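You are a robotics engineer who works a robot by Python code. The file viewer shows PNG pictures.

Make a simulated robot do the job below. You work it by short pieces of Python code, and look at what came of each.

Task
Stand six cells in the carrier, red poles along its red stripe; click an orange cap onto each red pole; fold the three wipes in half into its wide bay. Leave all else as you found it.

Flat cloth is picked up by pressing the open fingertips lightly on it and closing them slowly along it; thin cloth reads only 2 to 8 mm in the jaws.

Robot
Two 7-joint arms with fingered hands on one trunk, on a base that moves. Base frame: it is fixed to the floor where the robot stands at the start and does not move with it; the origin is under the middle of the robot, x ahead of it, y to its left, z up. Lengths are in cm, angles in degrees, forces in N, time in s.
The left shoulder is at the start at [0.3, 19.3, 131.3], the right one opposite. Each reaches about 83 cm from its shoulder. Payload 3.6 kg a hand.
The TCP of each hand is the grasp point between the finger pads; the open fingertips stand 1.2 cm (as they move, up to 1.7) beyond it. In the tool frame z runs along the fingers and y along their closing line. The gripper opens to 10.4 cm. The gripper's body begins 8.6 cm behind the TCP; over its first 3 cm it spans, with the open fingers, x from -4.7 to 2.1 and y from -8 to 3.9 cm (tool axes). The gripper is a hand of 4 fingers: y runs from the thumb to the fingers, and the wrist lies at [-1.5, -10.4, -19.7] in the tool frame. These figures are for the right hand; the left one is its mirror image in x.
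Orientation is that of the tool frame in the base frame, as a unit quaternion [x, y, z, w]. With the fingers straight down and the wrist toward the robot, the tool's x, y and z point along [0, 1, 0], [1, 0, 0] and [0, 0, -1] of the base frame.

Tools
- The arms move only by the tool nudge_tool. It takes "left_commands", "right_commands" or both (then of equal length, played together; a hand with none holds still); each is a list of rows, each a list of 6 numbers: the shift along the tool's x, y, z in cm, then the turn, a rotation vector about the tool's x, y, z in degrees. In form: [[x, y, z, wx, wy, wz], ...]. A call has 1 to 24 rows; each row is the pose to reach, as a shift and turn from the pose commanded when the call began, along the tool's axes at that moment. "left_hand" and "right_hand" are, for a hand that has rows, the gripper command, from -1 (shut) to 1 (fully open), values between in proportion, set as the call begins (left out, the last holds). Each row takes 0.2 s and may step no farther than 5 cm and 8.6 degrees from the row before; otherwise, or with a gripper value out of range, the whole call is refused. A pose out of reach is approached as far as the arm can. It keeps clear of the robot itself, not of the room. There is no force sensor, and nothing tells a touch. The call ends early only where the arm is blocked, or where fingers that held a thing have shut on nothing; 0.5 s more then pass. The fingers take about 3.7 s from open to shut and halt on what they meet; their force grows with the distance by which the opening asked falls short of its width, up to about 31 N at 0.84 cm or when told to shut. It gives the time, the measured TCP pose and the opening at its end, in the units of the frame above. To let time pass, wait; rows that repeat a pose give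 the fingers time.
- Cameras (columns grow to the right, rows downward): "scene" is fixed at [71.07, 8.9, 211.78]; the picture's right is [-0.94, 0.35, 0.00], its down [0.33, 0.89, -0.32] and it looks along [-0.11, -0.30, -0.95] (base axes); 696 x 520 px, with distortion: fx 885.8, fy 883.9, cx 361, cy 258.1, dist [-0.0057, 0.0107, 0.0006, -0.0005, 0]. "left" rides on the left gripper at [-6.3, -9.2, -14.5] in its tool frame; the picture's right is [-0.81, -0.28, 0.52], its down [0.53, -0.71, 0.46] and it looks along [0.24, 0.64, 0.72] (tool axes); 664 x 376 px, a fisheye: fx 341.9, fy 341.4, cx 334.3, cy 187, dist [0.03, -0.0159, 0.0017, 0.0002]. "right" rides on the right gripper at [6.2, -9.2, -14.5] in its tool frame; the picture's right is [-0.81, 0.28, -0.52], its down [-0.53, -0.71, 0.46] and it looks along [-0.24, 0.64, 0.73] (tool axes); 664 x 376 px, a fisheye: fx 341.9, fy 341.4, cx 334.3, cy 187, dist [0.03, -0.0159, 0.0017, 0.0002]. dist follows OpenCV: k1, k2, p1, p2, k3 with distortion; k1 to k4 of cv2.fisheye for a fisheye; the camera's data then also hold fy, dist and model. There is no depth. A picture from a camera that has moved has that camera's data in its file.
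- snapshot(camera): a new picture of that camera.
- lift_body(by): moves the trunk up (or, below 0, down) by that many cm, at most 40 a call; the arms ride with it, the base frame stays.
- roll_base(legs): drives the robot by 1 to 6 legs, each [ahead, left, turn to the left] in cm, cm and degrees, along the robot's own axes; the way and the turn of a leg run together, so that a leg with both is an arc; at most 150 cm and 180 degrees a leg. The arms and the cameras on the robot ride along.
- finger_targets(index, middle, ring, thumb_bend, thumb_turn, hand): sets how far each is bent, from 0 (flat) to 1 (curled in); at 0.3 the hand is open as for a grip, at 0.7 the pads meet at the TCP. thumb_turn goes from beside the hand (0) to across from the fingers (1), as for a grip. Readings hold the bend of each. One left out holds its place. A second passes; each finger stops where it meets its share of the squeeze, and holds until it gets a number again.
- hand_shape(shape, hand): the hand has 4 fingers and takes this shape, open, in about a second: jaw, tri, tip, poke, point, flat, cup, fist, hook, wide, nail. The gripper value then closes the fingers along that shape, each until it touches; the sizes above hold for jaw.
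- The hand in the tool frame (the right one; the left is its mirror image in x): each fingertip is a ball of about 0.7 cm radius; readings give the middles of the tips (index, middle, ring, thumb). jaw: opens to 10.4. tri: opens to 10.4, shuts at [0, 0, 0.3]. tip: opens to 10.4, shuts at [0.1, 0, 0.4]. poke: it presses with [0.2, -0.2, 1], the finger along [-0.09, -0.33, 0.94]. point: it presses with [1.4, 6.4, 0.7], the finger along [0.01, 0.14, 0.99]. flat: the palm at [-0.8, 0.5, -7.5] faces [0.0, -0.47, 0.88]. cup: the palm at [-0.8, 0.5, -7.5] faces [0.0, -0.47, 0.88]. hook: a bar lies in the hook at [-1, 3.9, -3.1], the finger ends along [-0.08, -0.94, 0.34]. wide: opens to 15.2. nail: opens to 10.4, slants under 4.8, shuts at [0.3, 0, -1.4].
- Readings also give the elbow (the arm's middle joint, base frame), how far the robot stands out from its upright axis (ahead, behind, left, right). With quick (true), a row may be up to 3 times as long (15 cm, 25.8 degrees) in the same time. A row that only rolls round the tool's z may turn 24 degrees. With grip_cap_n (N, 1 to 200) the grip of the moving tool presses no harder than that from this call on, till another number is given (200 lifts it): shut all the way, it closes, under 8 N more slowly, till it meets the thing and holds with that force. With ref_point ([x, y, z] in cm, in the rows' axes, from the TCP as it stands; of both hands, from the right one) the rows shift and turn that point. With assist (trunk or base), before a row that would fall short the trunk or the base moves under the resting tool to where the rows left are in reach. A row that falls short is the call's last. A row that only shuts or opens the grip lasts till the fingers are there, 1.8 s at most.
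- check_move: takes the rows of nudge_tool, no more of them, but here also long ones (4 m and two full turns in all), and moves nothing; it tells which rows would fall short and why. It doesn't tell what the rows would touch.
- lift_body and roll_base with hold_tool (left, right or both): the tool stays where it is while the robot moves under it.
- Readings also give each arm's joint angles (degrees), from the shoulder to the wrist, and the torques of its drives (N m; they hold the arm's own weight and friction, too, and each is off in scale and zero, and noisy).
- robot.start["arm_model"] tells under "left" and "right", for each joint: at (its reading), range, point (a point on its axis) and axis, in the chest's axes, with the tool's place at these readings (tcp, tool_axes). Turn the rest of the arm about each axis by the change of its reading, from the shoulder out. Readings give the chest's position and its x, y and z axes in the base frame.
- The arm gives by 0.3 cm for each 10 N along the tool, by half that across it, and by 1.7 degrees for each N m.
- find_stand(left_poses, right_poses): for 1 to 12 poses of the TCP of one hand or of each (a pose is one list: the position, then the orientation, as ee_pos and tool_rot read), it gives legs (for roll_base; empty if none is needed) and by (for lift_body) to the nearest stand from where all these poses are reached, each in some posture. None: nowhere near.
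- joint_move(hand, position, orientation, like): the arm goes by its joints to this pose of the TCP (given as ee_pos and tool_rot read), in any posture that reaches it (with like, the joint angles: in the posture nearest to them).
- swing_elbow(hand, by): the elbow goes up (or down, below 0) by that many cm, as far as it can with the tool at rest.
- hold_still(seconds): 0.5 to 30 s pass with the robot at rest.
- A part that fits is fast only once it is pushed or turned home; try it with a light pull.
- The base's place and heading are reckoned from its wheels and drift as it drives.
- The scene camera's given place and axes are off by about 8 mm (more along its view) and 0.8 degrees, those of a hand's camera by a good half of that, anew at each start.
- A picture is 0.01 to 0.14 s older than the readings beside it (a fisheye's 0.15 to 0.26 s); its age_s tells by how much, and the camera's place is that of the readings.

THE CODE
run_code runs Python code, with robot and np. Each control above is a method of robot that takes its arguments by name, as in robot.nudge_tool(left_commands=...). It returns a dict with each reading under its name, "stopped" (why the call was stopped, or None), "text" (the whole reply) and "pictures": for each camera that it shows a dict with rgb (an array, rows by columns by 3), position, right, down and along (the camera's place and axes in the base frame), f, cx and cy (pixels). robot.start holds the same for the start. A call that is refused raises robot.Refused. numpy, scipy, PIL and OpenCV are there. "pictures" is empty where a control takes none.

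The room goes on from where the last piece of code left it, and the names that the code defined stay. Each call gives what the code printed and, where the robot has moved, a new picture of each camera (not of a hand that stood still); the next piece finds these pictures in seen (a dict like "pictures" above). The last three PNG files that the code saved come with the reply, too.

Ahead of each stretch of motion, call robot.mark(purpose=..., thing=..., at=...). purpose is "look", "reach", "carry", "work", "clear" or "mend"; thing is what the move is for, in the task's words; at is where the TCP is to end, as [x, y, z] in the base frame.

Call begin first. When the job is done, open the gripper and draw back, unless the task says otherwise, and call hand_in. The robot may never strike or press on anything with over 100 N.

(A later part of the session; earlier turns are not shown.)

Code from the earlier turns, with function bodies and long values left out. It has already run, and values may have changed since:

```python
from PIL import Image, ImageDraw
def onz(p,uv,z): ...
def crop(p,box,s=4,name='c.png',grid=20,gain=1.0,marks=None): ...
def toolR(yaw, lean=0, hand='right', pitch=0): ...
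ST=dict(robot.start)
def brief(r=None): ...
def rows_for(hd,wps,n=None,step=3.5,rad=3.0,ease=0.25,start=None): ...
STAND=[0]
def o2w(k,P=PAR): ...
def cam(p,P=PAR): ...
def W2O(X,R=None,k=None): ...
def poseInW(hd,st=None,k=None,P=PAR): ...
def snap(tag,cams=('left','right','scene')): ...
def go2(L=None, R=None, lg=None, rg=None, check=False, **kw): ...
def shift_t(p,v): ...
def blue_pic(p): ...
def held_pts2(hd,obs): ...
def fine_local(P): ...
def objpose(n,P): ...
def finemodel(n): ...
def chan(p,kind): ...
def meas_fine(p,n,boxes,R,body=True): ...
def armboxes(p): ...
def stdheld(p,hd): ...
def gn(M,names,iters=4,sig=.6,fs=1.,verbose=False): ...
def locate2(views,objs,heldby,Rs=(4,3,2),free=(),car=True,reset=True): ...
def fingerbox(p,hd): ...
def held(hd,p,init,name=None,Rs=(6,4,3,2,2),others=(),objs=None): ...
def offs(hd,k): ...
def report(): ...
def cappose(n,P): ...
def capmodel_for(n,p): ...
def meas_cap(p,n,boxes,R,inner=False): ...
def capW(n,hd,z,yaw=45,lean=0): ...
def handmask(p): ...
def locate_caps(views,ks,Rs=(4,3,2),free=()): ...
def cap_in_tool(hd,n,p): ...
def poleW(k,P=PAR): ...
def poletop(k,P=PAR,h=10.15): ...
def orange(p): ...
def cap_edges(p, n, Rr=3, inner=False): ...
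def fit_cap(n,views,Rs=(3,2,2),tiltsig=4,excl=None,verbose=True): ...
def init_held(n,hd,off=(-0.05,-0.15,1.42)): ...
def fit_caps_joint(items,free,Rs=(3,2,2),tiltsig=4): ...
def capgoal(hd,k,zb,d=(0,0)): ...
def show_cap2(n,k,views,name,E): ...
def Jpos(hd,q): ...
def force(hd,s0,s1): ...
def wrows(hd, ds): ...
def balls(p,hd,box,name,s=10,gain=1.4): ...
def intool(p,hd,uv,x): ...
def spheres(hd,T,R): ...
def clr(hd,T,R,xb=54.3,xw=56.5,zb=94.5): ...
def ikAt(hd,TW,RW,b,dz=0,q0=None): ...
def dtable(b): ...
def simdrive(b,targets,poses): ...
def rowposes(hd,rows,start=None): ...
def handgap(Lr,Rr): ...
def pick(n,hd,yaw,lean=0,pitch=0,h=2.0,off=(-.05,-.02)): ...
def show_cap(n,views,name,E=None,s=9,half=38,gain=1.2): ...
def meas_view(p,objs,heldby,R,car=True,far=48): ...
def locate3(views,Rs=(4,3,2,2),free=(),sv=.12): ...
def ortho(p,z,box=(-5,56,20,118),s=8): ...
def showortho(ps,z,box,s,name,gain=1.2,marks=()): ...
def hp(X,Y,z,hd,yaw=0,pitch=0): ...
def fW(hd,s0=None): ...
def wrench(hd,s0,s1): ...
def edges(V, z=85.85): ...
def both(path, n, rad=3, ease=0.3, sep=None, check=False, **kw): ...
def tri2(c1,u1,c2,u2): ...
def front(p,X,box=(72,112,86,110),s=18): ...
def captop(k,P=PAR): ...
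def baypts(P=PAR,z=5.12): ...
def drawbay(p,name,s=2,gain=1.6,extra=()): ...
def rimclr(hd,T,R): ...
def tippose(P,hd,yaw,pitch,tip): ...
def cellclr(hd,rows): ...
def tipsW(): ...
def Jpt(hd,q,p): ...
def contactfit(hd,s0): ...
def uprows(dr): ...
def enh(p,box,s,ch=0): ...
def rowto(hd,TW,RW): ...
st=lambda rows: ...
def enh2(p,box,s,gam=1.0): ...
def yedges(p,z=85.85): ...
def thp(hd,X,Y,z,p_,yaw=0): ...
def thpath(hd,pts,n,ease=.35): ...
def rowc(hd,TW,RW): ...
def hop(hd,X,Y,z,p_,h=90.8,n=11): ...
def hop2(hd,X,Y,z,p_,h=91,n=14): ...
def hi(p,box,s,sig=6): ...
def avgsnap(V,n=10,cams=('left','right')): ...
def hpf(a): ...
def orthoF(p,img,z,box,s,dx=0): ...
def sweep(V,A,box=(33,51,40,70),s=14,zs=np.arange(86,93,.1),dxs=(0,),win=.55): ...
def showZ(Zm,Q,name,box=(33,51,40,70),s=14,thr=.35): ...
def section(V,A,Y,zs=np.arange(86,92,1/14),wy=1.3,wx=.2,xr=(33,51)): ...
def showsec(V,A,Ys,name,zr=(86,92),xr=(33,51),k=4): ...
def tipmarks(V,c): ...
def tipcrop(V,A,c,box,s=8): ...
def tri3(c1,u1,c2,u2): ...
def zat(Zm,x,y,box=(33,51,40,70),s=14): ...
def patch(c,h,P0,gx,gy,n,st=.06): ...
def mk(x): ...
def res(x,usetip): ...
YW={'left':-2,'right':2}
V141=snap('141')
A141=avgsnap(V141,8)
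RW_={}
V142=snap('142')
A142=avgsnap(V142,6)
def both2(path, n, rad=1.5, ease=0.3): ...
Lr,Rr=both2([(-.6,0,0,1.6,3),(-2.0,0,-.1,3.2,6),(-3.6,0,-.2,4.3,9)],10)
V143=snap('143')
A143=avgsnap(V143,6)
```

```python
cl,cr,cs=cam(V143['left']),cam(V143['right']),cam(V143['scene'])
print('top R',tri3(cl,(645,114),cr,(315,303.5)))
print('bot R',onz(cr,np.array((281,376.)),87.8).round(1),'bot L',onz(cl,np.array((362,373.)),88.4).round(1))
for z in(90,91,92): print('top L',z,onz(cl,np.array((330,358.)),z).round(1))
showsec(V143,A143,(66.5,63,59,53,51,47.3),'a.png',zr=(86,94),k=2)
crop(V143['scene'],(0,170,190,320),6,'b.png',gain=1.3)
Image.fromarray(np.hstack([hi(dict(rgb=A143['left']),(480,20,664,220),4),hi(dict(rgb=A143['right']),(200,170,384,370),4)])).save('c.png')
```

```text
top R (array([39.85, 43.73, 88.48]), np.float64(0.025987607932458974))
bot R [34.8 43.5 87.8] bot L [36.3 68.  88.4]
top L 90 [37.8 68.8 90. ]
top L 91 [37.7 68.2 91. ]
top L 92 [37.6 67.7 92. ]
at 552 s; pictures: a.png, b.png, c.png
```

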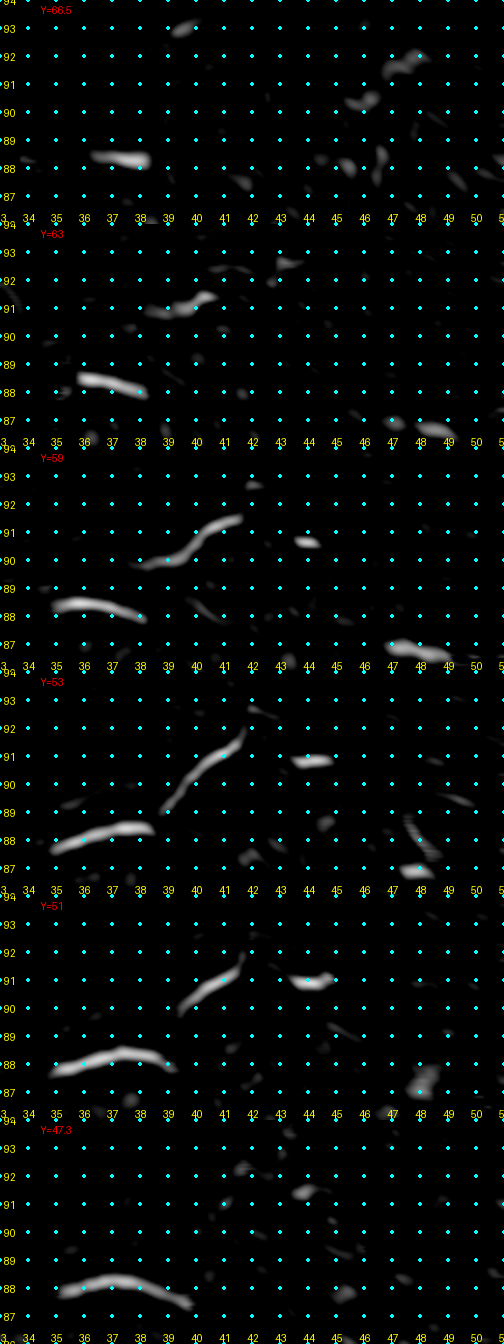

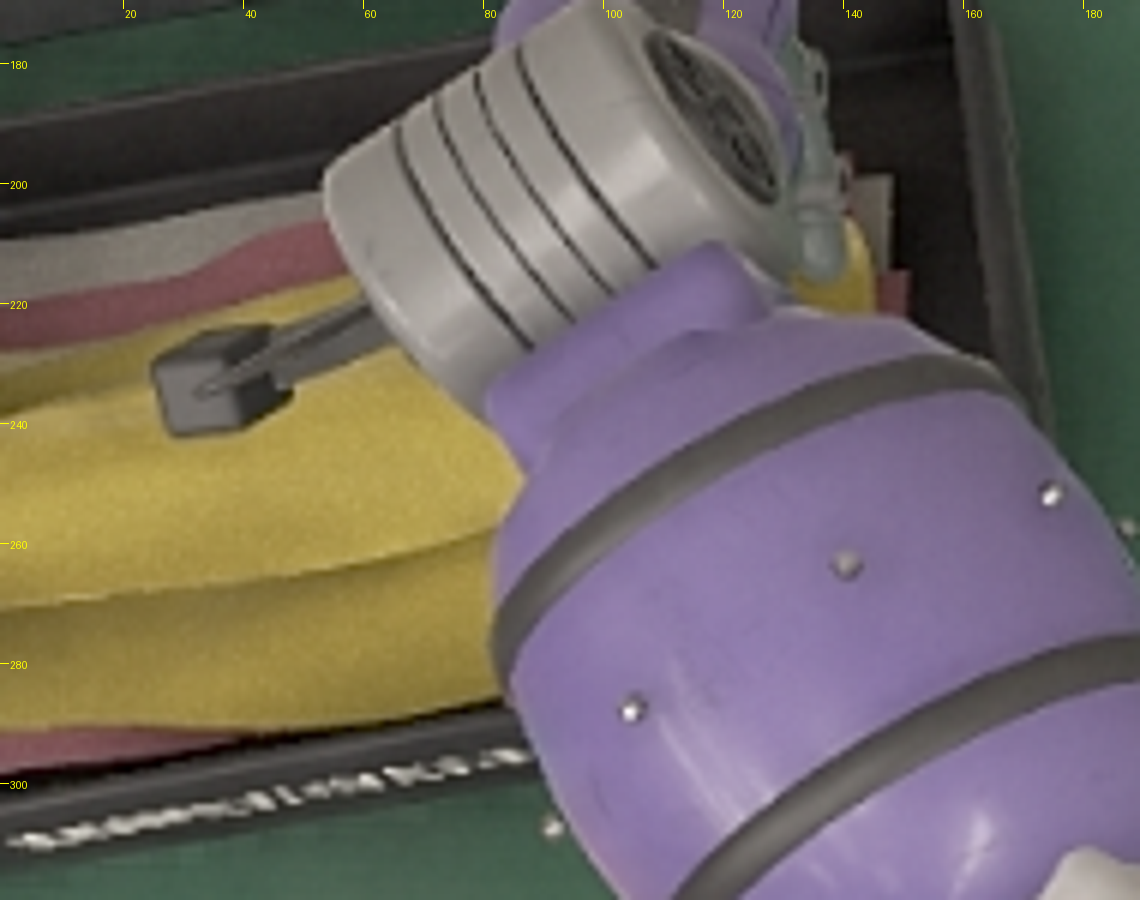

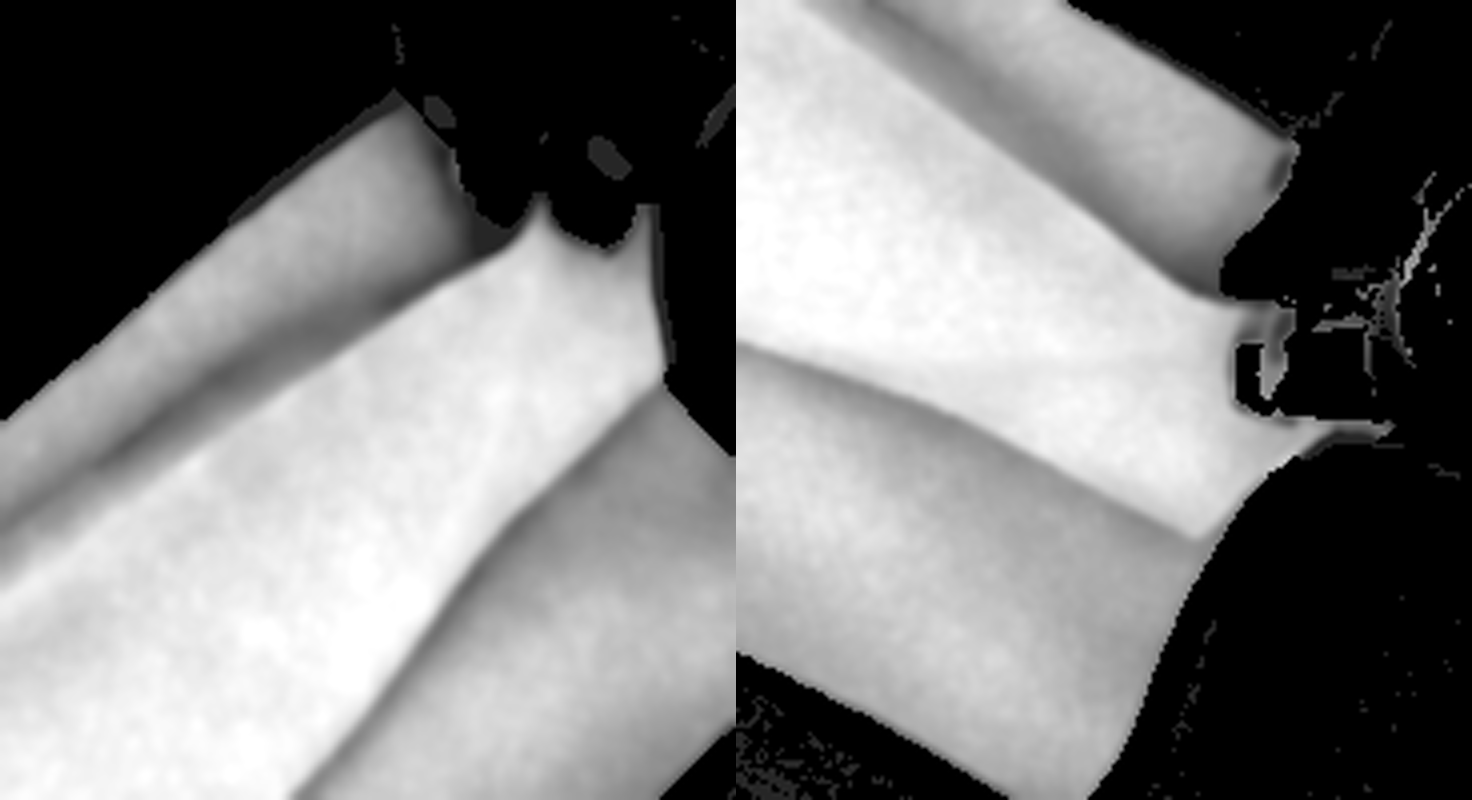

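```python
print([j['range'] for j in robot.start['arm_model']['right']['joints']] if 'joints' in robot.start['arm_model']['right'] else robot.start['arm_model']['right'].keys())
Lr,Rr=both2([((-.8,-1.8),0,.05,(.4,.7),11),((-2.2,-4.6),-.05,.1,(.3,.55),12),((-2.2,-4.7),-.05,.1,(-.8,-.6),12)],11,rad=1.0)
print(go2(Lr,Rr,check=True),handgap(Lr,Rr))
Rm,t=o2w(STAND[0])
for hd,rw in(('left',Lr),('right',Rr)):
    p,R=rowposes(hd,rw)[-1]; print(hd,(Rm@p+t).round(2),rimclr(hd,Rm@p+t,Rm@R))
```

```text
dict_keys(['at', 'range', 'point', 'axis', 'slides', 'tcp', 'tool_axes'])
11 rows: every row is in reach
True [2.1 2.1 2.  2.  2.  2.  2.1 2.2 2.2 2.2 2.2]
left [39.86 64.34 92.14] (np.float64(3.0), 17, np.float64(2.54))
right [37.53 45.53 92.33] (np.float64(1.21), 17, np.float64(19.79))
at 552 s; pictures: scene
```

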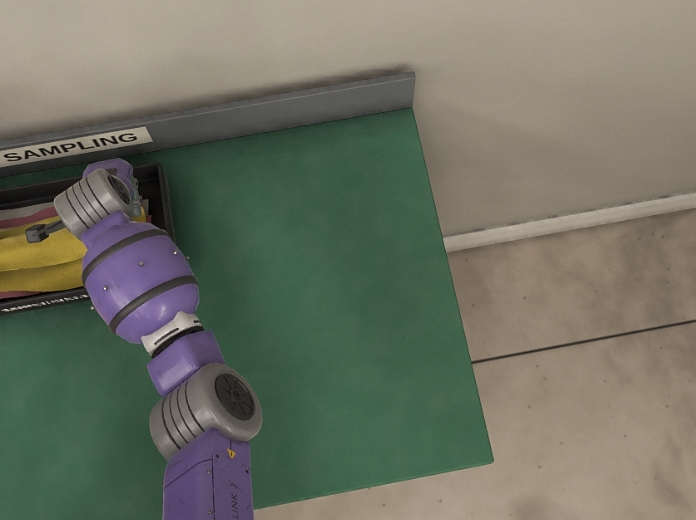

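```python
robot.mark(purpose='work',thing='yellow wipe',at=W2O([38.7,55,92.2]).round(1).tolist())
r=go2(Lr,Rr)
brief(); tipsW()
V144=snap('144'); A144=avgsnap(V144,6)
crop(V144['left'],(0,0,664,376),2,'a.png',gain=1.4)
crop(V144['right'],(0,0,664,376),2,'b.png',gain=1.4)
showsec(V144,A144,(64.5,61,56,49,45.5),'c.png',zr=(86,94),k=3)
```

```text
t 554.0 stopped None base [105.33, 12.16, -101.2] out [65.0, 26.0, 28.0, 30.0] chest [105.62, 13.59, 131.57] trunk [-53.7, 0.0]
  left [103.25, -47.6, 92.15] [0.988, -0.113, 0.013, -0.105] w 0.0 q [55.9, 5.7, -32.3, 54.6, 18.7, -73.5, 21.0] elb [120.8, -17.1, 112.8]
  right [85.2, -41.63, 92.36] [0.991, -0.08, 0.004, -0.107] w 0.0 q [52.8, 10.1, -36.9, 64.8, 21.3, -77.5, 26.1] elb [78.1, -7.5, 111.5]
left [39.86 64.33 92.15] w 0.0 F [ 0.1  4.1 -1. ] [[40.33, 63.99, 91.47], [40.0, 65.42, 91.68], [39.95, 67.11, 92.2], [39.13, 64.19, 91.88]]
right [37.51 45.46 92.36] w 0.0 F [-2.7 -5.2 -0.2] [[37.94, 45.93, 91.73], [37.72, 44.22, 91.88], [37.52, 42.69, 92.43], [36.76, 45.42, 92.23]]
at 554 s; pictures: scene, right, left, a.png, b.png, c.png
```

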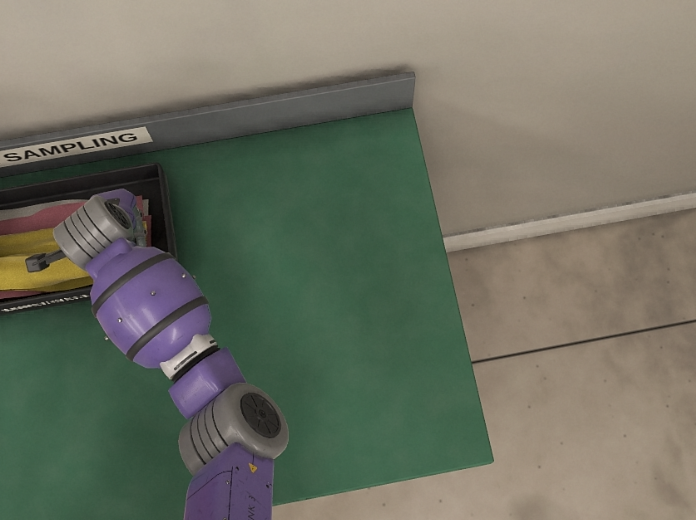

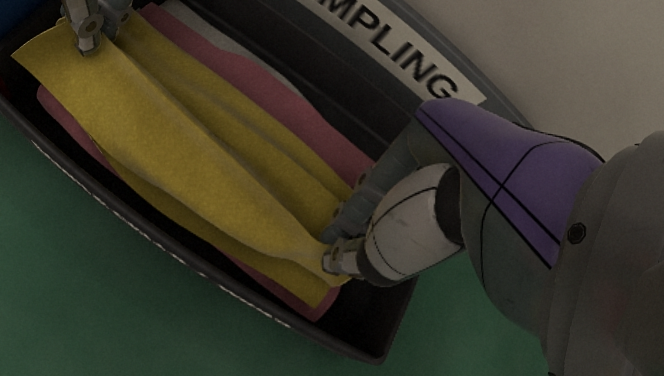

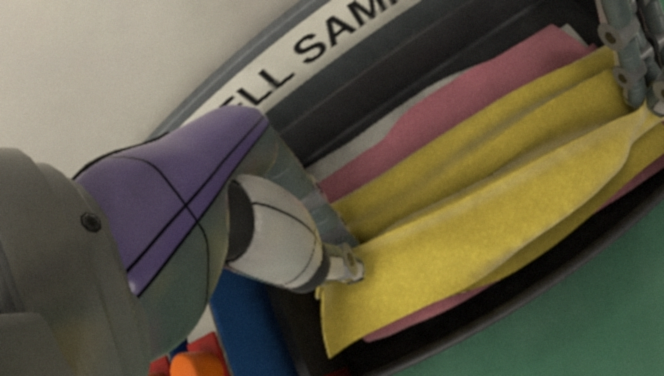

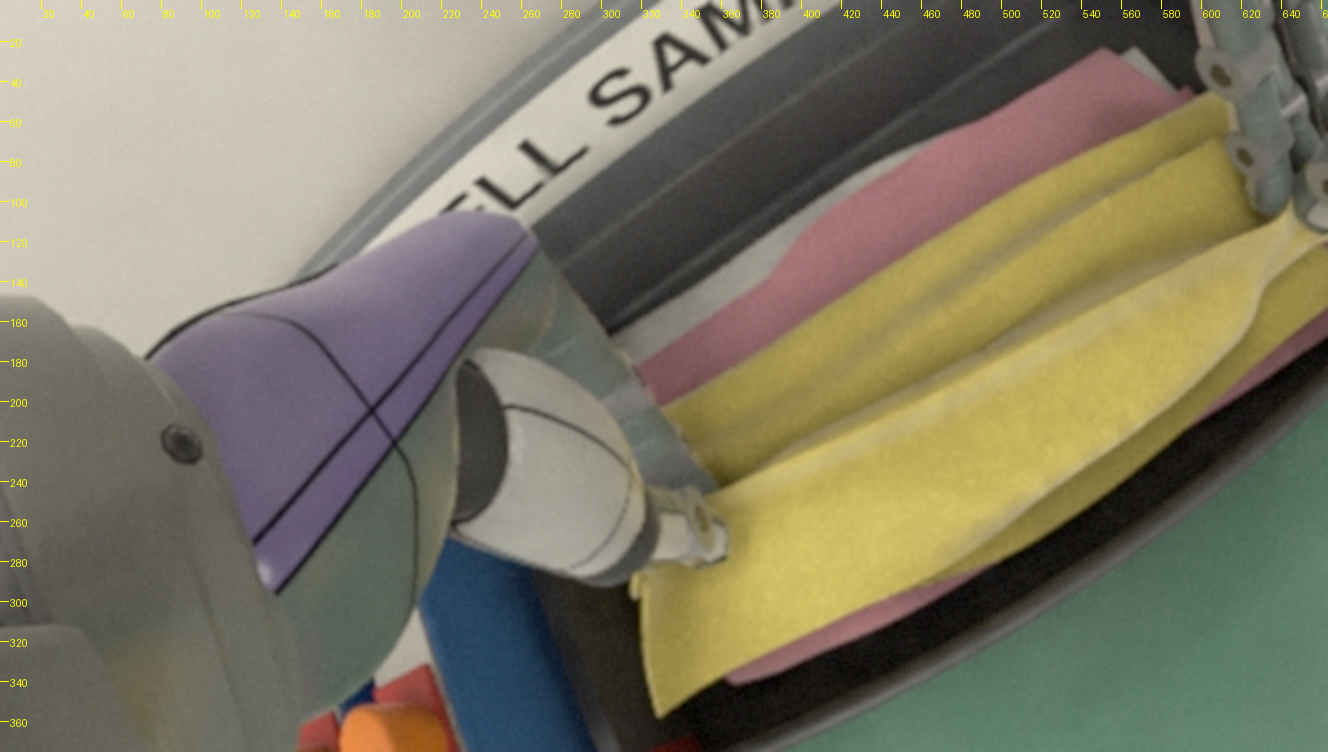

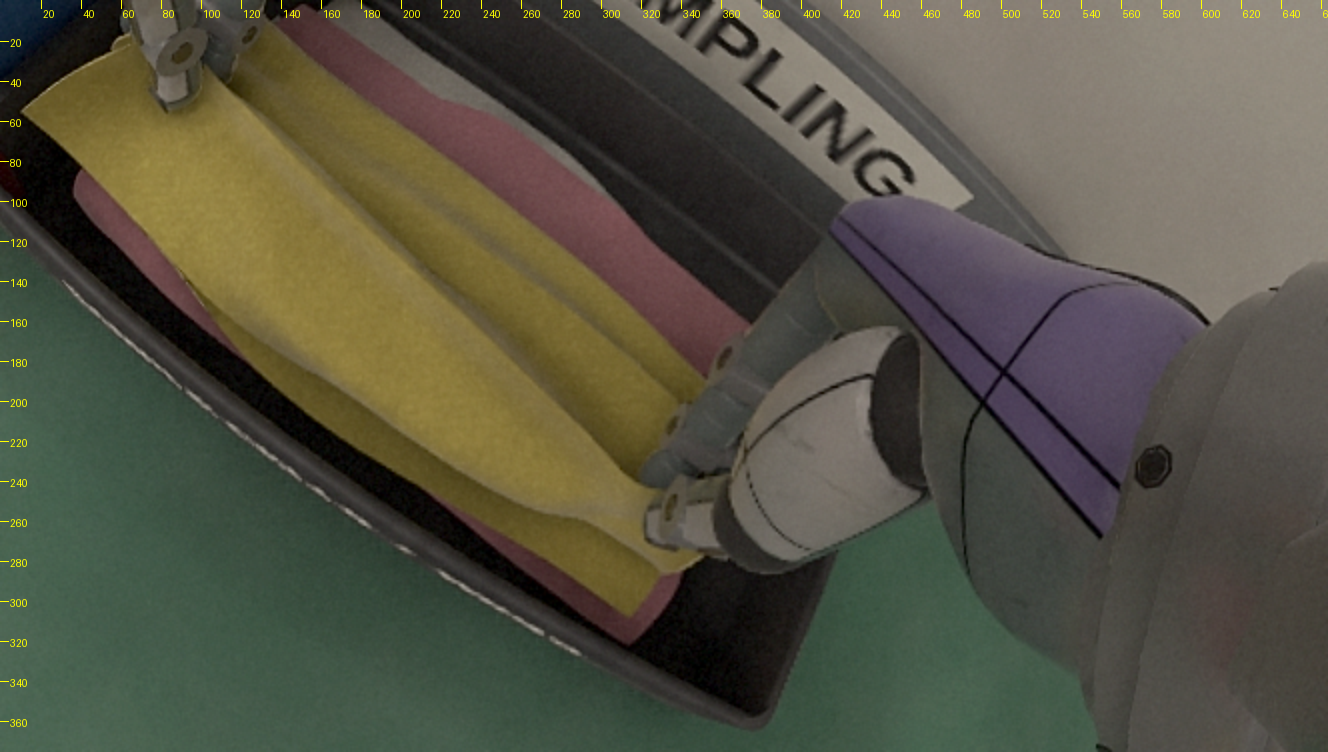

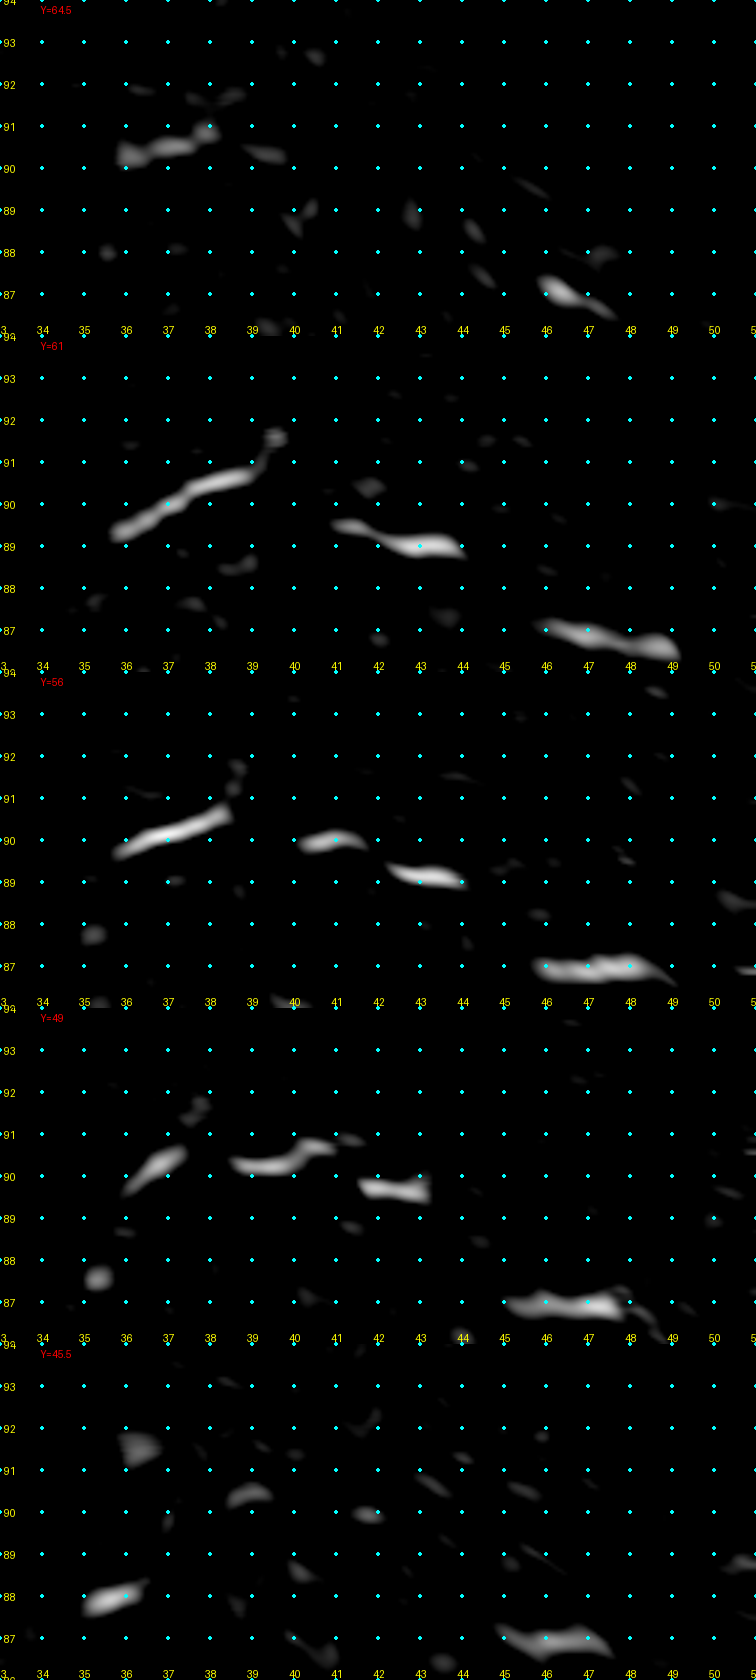

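```python
Lr,Rr=both2([((0,0),0,0,(1.2,2.0),12)],4,rad=1.0)
print(go2(Lr,Rr,check=True),handgap(Lr,Rr))
robot.mark(purpose='mend',thing='yellow wipe',at=W2O([38.7,55,93.8]).round(1).tolist())
r=go2(Lr,Rr)
brief(); tipsW()
V145=snap('145'); A145=avgsnap(V145,6)
crop(V145['left'],(0,0,664,376),2,'a.png',gain=1.4)
crop(V145['right'],(0,0,664,376),2,'b.png',gain=1.4)
showsec(V145,A145,(64.5,61,56,49,45.5),'c.png',zr=(86,94),k=3)
```

```text
4 rows: every row is in reach
True [2.1 2.2 2.3 2.4]
t 555.7 stopped None base [105.33, 12.16, -101.2] out [65.0, 26.0, 29.0, 31.0] chest [105.61, 13.58, 131.56] trunk [-53.7, 0.0]
  left [103.23, -47.61, 93.36] [0.988, -0.117, 0.012, -0.1] w 0.0 q [56.4, 7.1, -33.8, 57.3, 20.5, -74.9, 21.9] elb [121.5, -17.4, 113.0]
  right [85.17, -41.59, 94.32] [0.991, -0.079, 0.009, -0.106] w 0.0 q [53.4, 10.8, -36.1, 67.8, 22.2, -80.4, 26.2] elb [77.6, -7.6, 111.8]
left [39.88 64.31 93.36] w 0.0 F [ 1.   4.7 -1.8] [[40.35, 63.96, 92.69], [40.03, 65.4, 92.89], [39.99, 67.09, 93.4], [39.15, 64.18, 93.08]]
right [37.47 45.43 94.32] w 0.0 F [-2.5 -5.7 -0.1] [[37.91, 45.9, 93.69], [37.69, 44.18, 93.83], [37.49, 42.66, 94.37], [36.73, 45.38, 94.18]]
at 561 s; pictures: scene, right, left, a.png, b.png, c.png
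```

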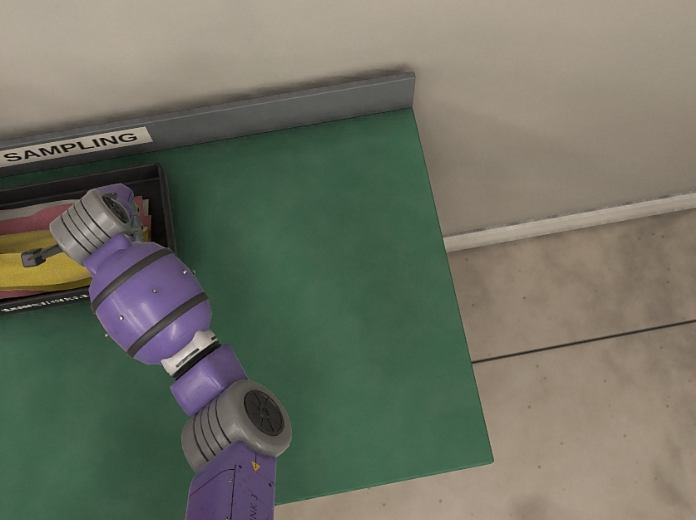

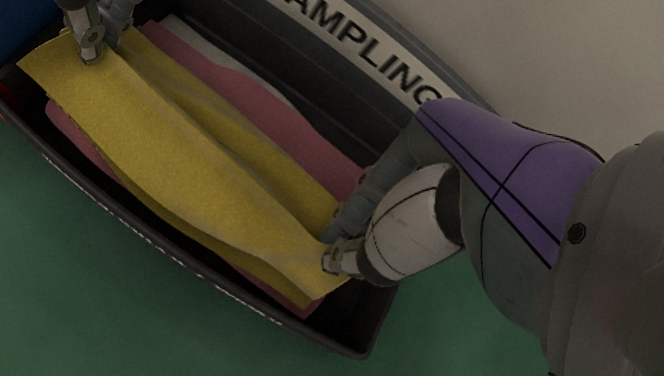

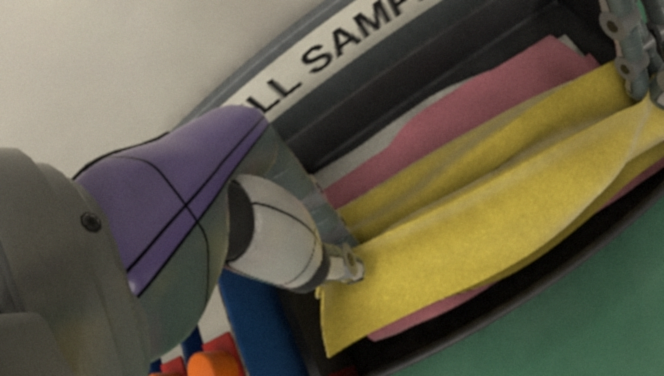

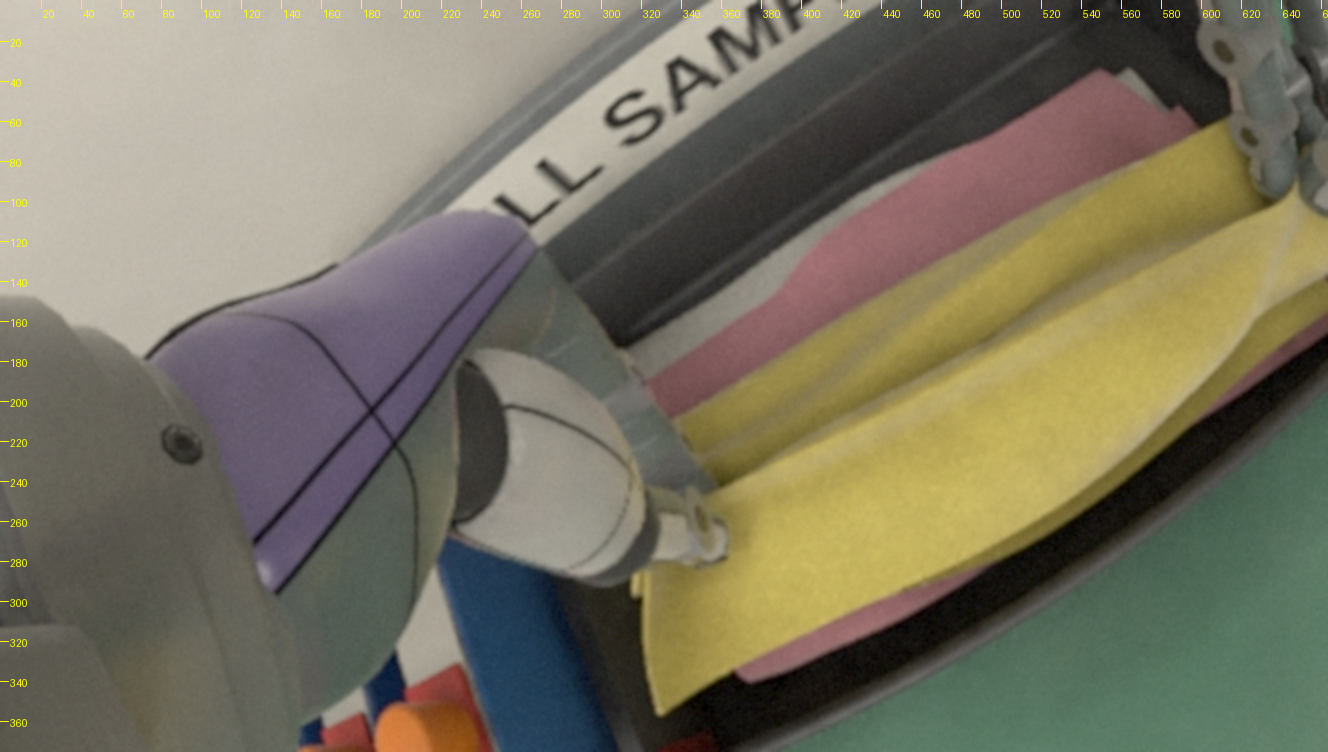

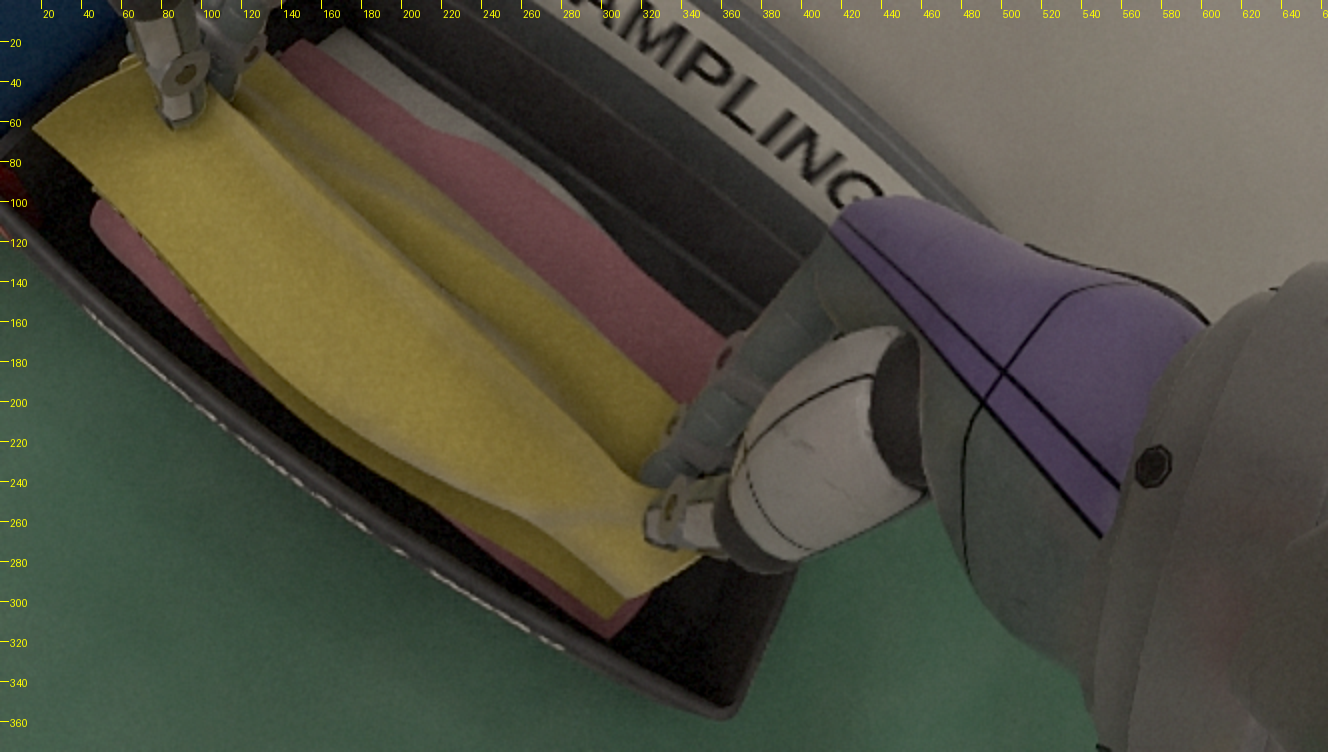

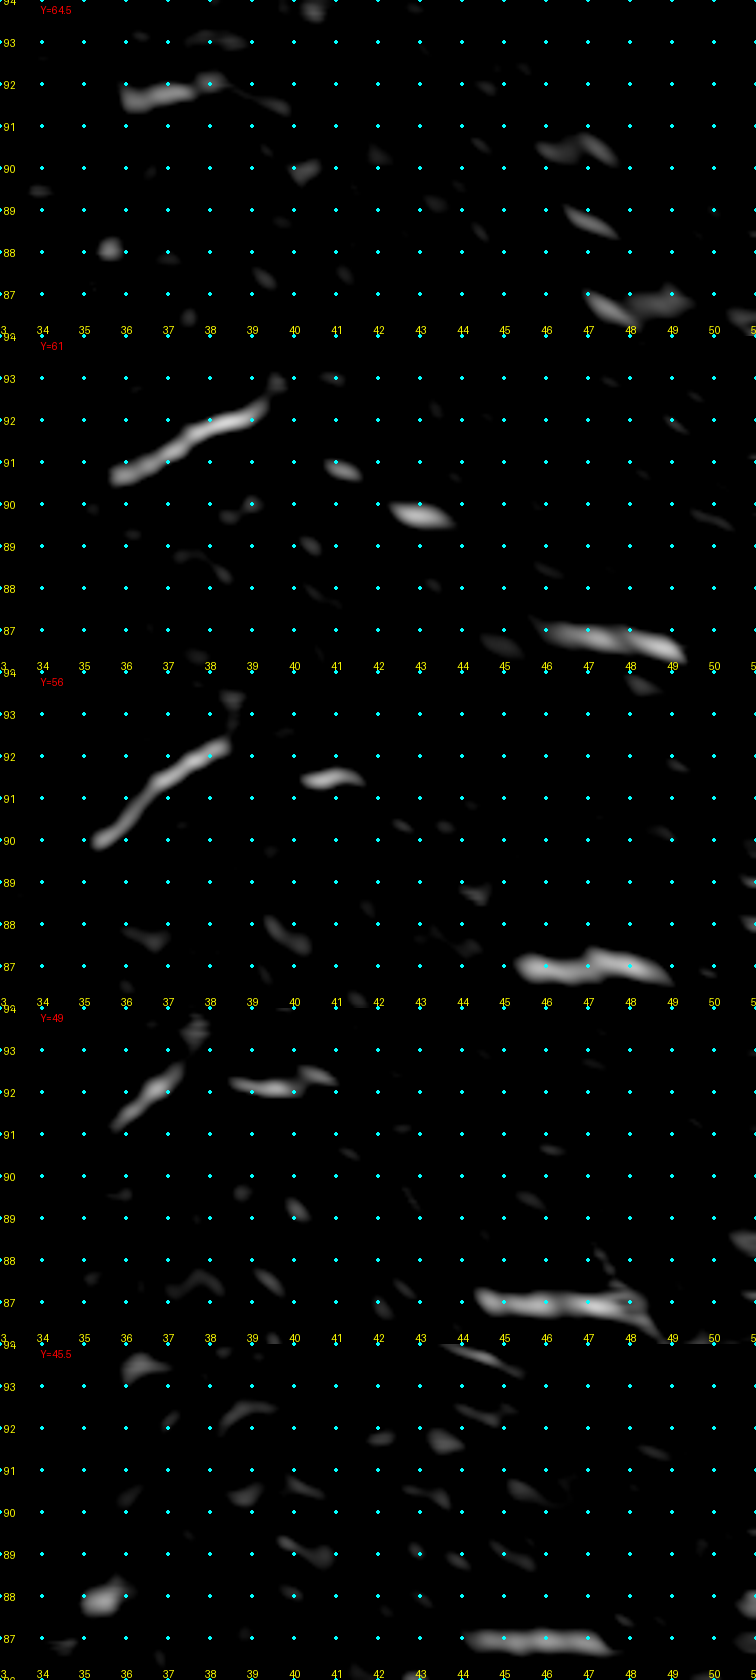

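```python
TL,TR=poseInW('left')[0],poseInW('right')[0]
wp=[((39.75,92.5),(36.9,93.4),12),((39.7,91.7),(36.8,92.3),12),((39.85,91.0),(37.75,91.5),12),((40.05,90.3),(38.55,90.6),11),((40.15,89.6),(39.05,89.8),10),((40.15,89.2),(39.15,89.45),9)]
Lr,Rr=both2([((a[0]-TL[0],b[0]-TR[0]),.05*min(k,2),0,(a[1]-TL[2],b[1]-TR[2]),p) for k,(a,b,p) in enumerate(wp)],14,rad=.6,ease=.2)
# the two hands keep step: resample both by waypoint index
from scipy.interpolate import PchipInterpolator
def sync(wp,n,dY=(0,0)):
    t=np.arange(len(wp)+1); u=np.linspace(0,1,n+1)[1:]; u=(u-.12*np.sin(2*np.pi*u)/2/np.pi*3)*len(wp); out=[]
    for j,hd in enumerate(('left','right')):
        T0,R0=poseInW(hd); p0=np.degrees(np.arcsin(-R0[0,2]))
        f=PchipInterpolator(t,np.array([[T0[0],T0[1],T0[2],p0]]+[[w[j][0],T0[1]+dY[j]*(k+1)/len(wp),w[j][1],w[2]] for k,w in enumerate(wp)]))
        out.append([rowto(hd,q[:3],toolR(YW[hd],0,hd,q[3])) for q in f(u)])
    return out
Lr,Rr=sync(wp,14,(.1,-.05))
print(go2(Lr,Rr,check=True),handgap(Lr,Rr)); print(np.round(Rr,2))
for hd,rw in(('left',Lr),('right',Rr)):
    print(hd,[float(rimclr(hd,Rm@p+t,Rm@R)[0]) for p,R in rowposes(hd,rw)])
```

```text
14 rows: every row is in reach
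True [2.4 2.5 2.5 2.6 2.6 2.5 2.3 2.2 2.2 2.2 2.2 2.2 2.2 2.2]
[[ 0.01 -0.16  0.28 -0.09 -0.05  0.08]
 [ 0.01 -0.3   0.6  -0.17 -0.05  0.08]
 [ 0.01 -0.37  0.97 -0.21 -0.05  0.08]
 [ 0.01 -0.33  1.44 -0.22 -0.05  0.08]
 [ 0.01 -0.26  2.   -0.22 -0.05  0.08]
 [-0.01  0.11  2.4  -0.22 -0.05  0.08]
 [-0.04  0.86  2.7  -0.22 -0.05  0.08]
 [-0.06  1.46  3.1  -0.69 -0.05  0.08]
 [-0.08  1.94  3.5  -1.34 -0.05  0.08]
 [-0.1   2.31  3.86 -1.84 -0.05  0.08]
 [-0.1   2.51  4.11 -2.27 -0.05  0.08]
 [-0.11  2.59  4.25 -2.63 -0.05  0.08]
 [-0.11  2.64  4.35 -2.94 -0.05  0.08]
 [-0.12  2.66  4.41 -3.22 -0.05  0.08]]
left [3.43, 3.25, 3.07, 2.89, 2.73, 2.66, 2.71, 2.57, 2.43, 2.33, 2.25, 2.2, 2.17, 2.15]
right [2.69, 2.37, 1.99, 1.52, 0.97, 0.64, 0.81, 1.11, 1.4, 1.32, 1.28, 1.25, 1.23, 1.21]
at 561 s; pictures: scene
```

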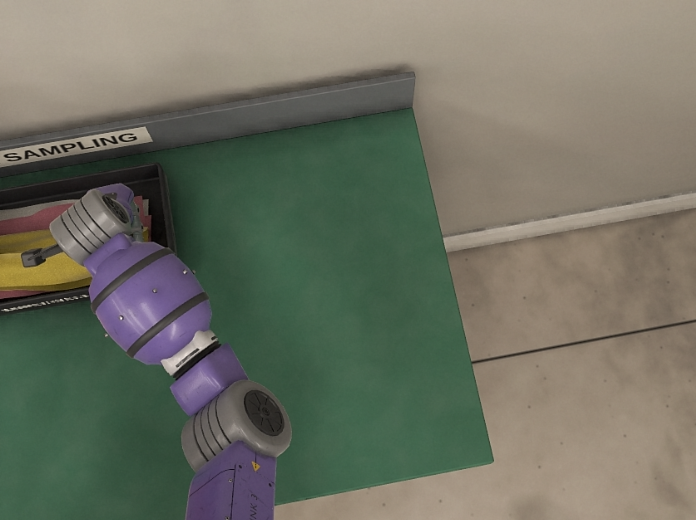

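```python
robot.mark(purpose='work',thing='yellow wipe',at=W2O([39.6,55,89.3]).round(1).tolist())
r=go2(Lr,Rr)
brief(); tipsW()
V146=snap('146'); A146=avgsnap(V146,6)
crop(V146['left'],(0,0,664,376),2,'a.png',gain=1.4)
crop(V146['right'],(0,0,664,376),2,'b.png',gain=1.4)
showsec(V146,A146,(64.5,61,56,52,49,45.5),'c.png',zr=(86,92),k=3)
```

```text
t 563.8 stopped None base [105.33, 12.16, -101.2] out [65.0, 26.0, 28.0, 30.0] chest [105.61, 13.59, 131.56] trunk [-53.7, 0.0]
  left [103.26, -47.85, 89.21] [0.99, -0.113, 0.006, -0.082] w 0.0 q [53.8, 6.3, -34.2, 52.6, 18.4, -66.3, 22.4] elb [121.2, -16.5, 111.9]
  right [84.78, -43.3, 89.54] [0.994, -0.08, 0.01, -0.075] w 0.0 q [52.1, 8.8, -36.7, 58.4, 19.5, -67.9, 25.3] elb [78.8, -7.4, 111.1]
left [40.1  64.39 89.21] w 0.0 F [ 0.   3.2 -1.6] [[40.6, 64.04, 88.56], [40.26, 65.47, 88.74], [40.19, 67.17, 89.23], [39.39, 64.25, 88.9]]
right [39.23 45.38 89.54] w 0.0 F [-3.2 -4.7  0.5] [[39.7, 45.86, 88.94], [39.47, 44.14, 89.05], [39.24, 42.61, 89.56], [38.49, 45.33, 89.36]]
at 564 s; pictures: scene, right, left, a.png, b.png, c.png
```

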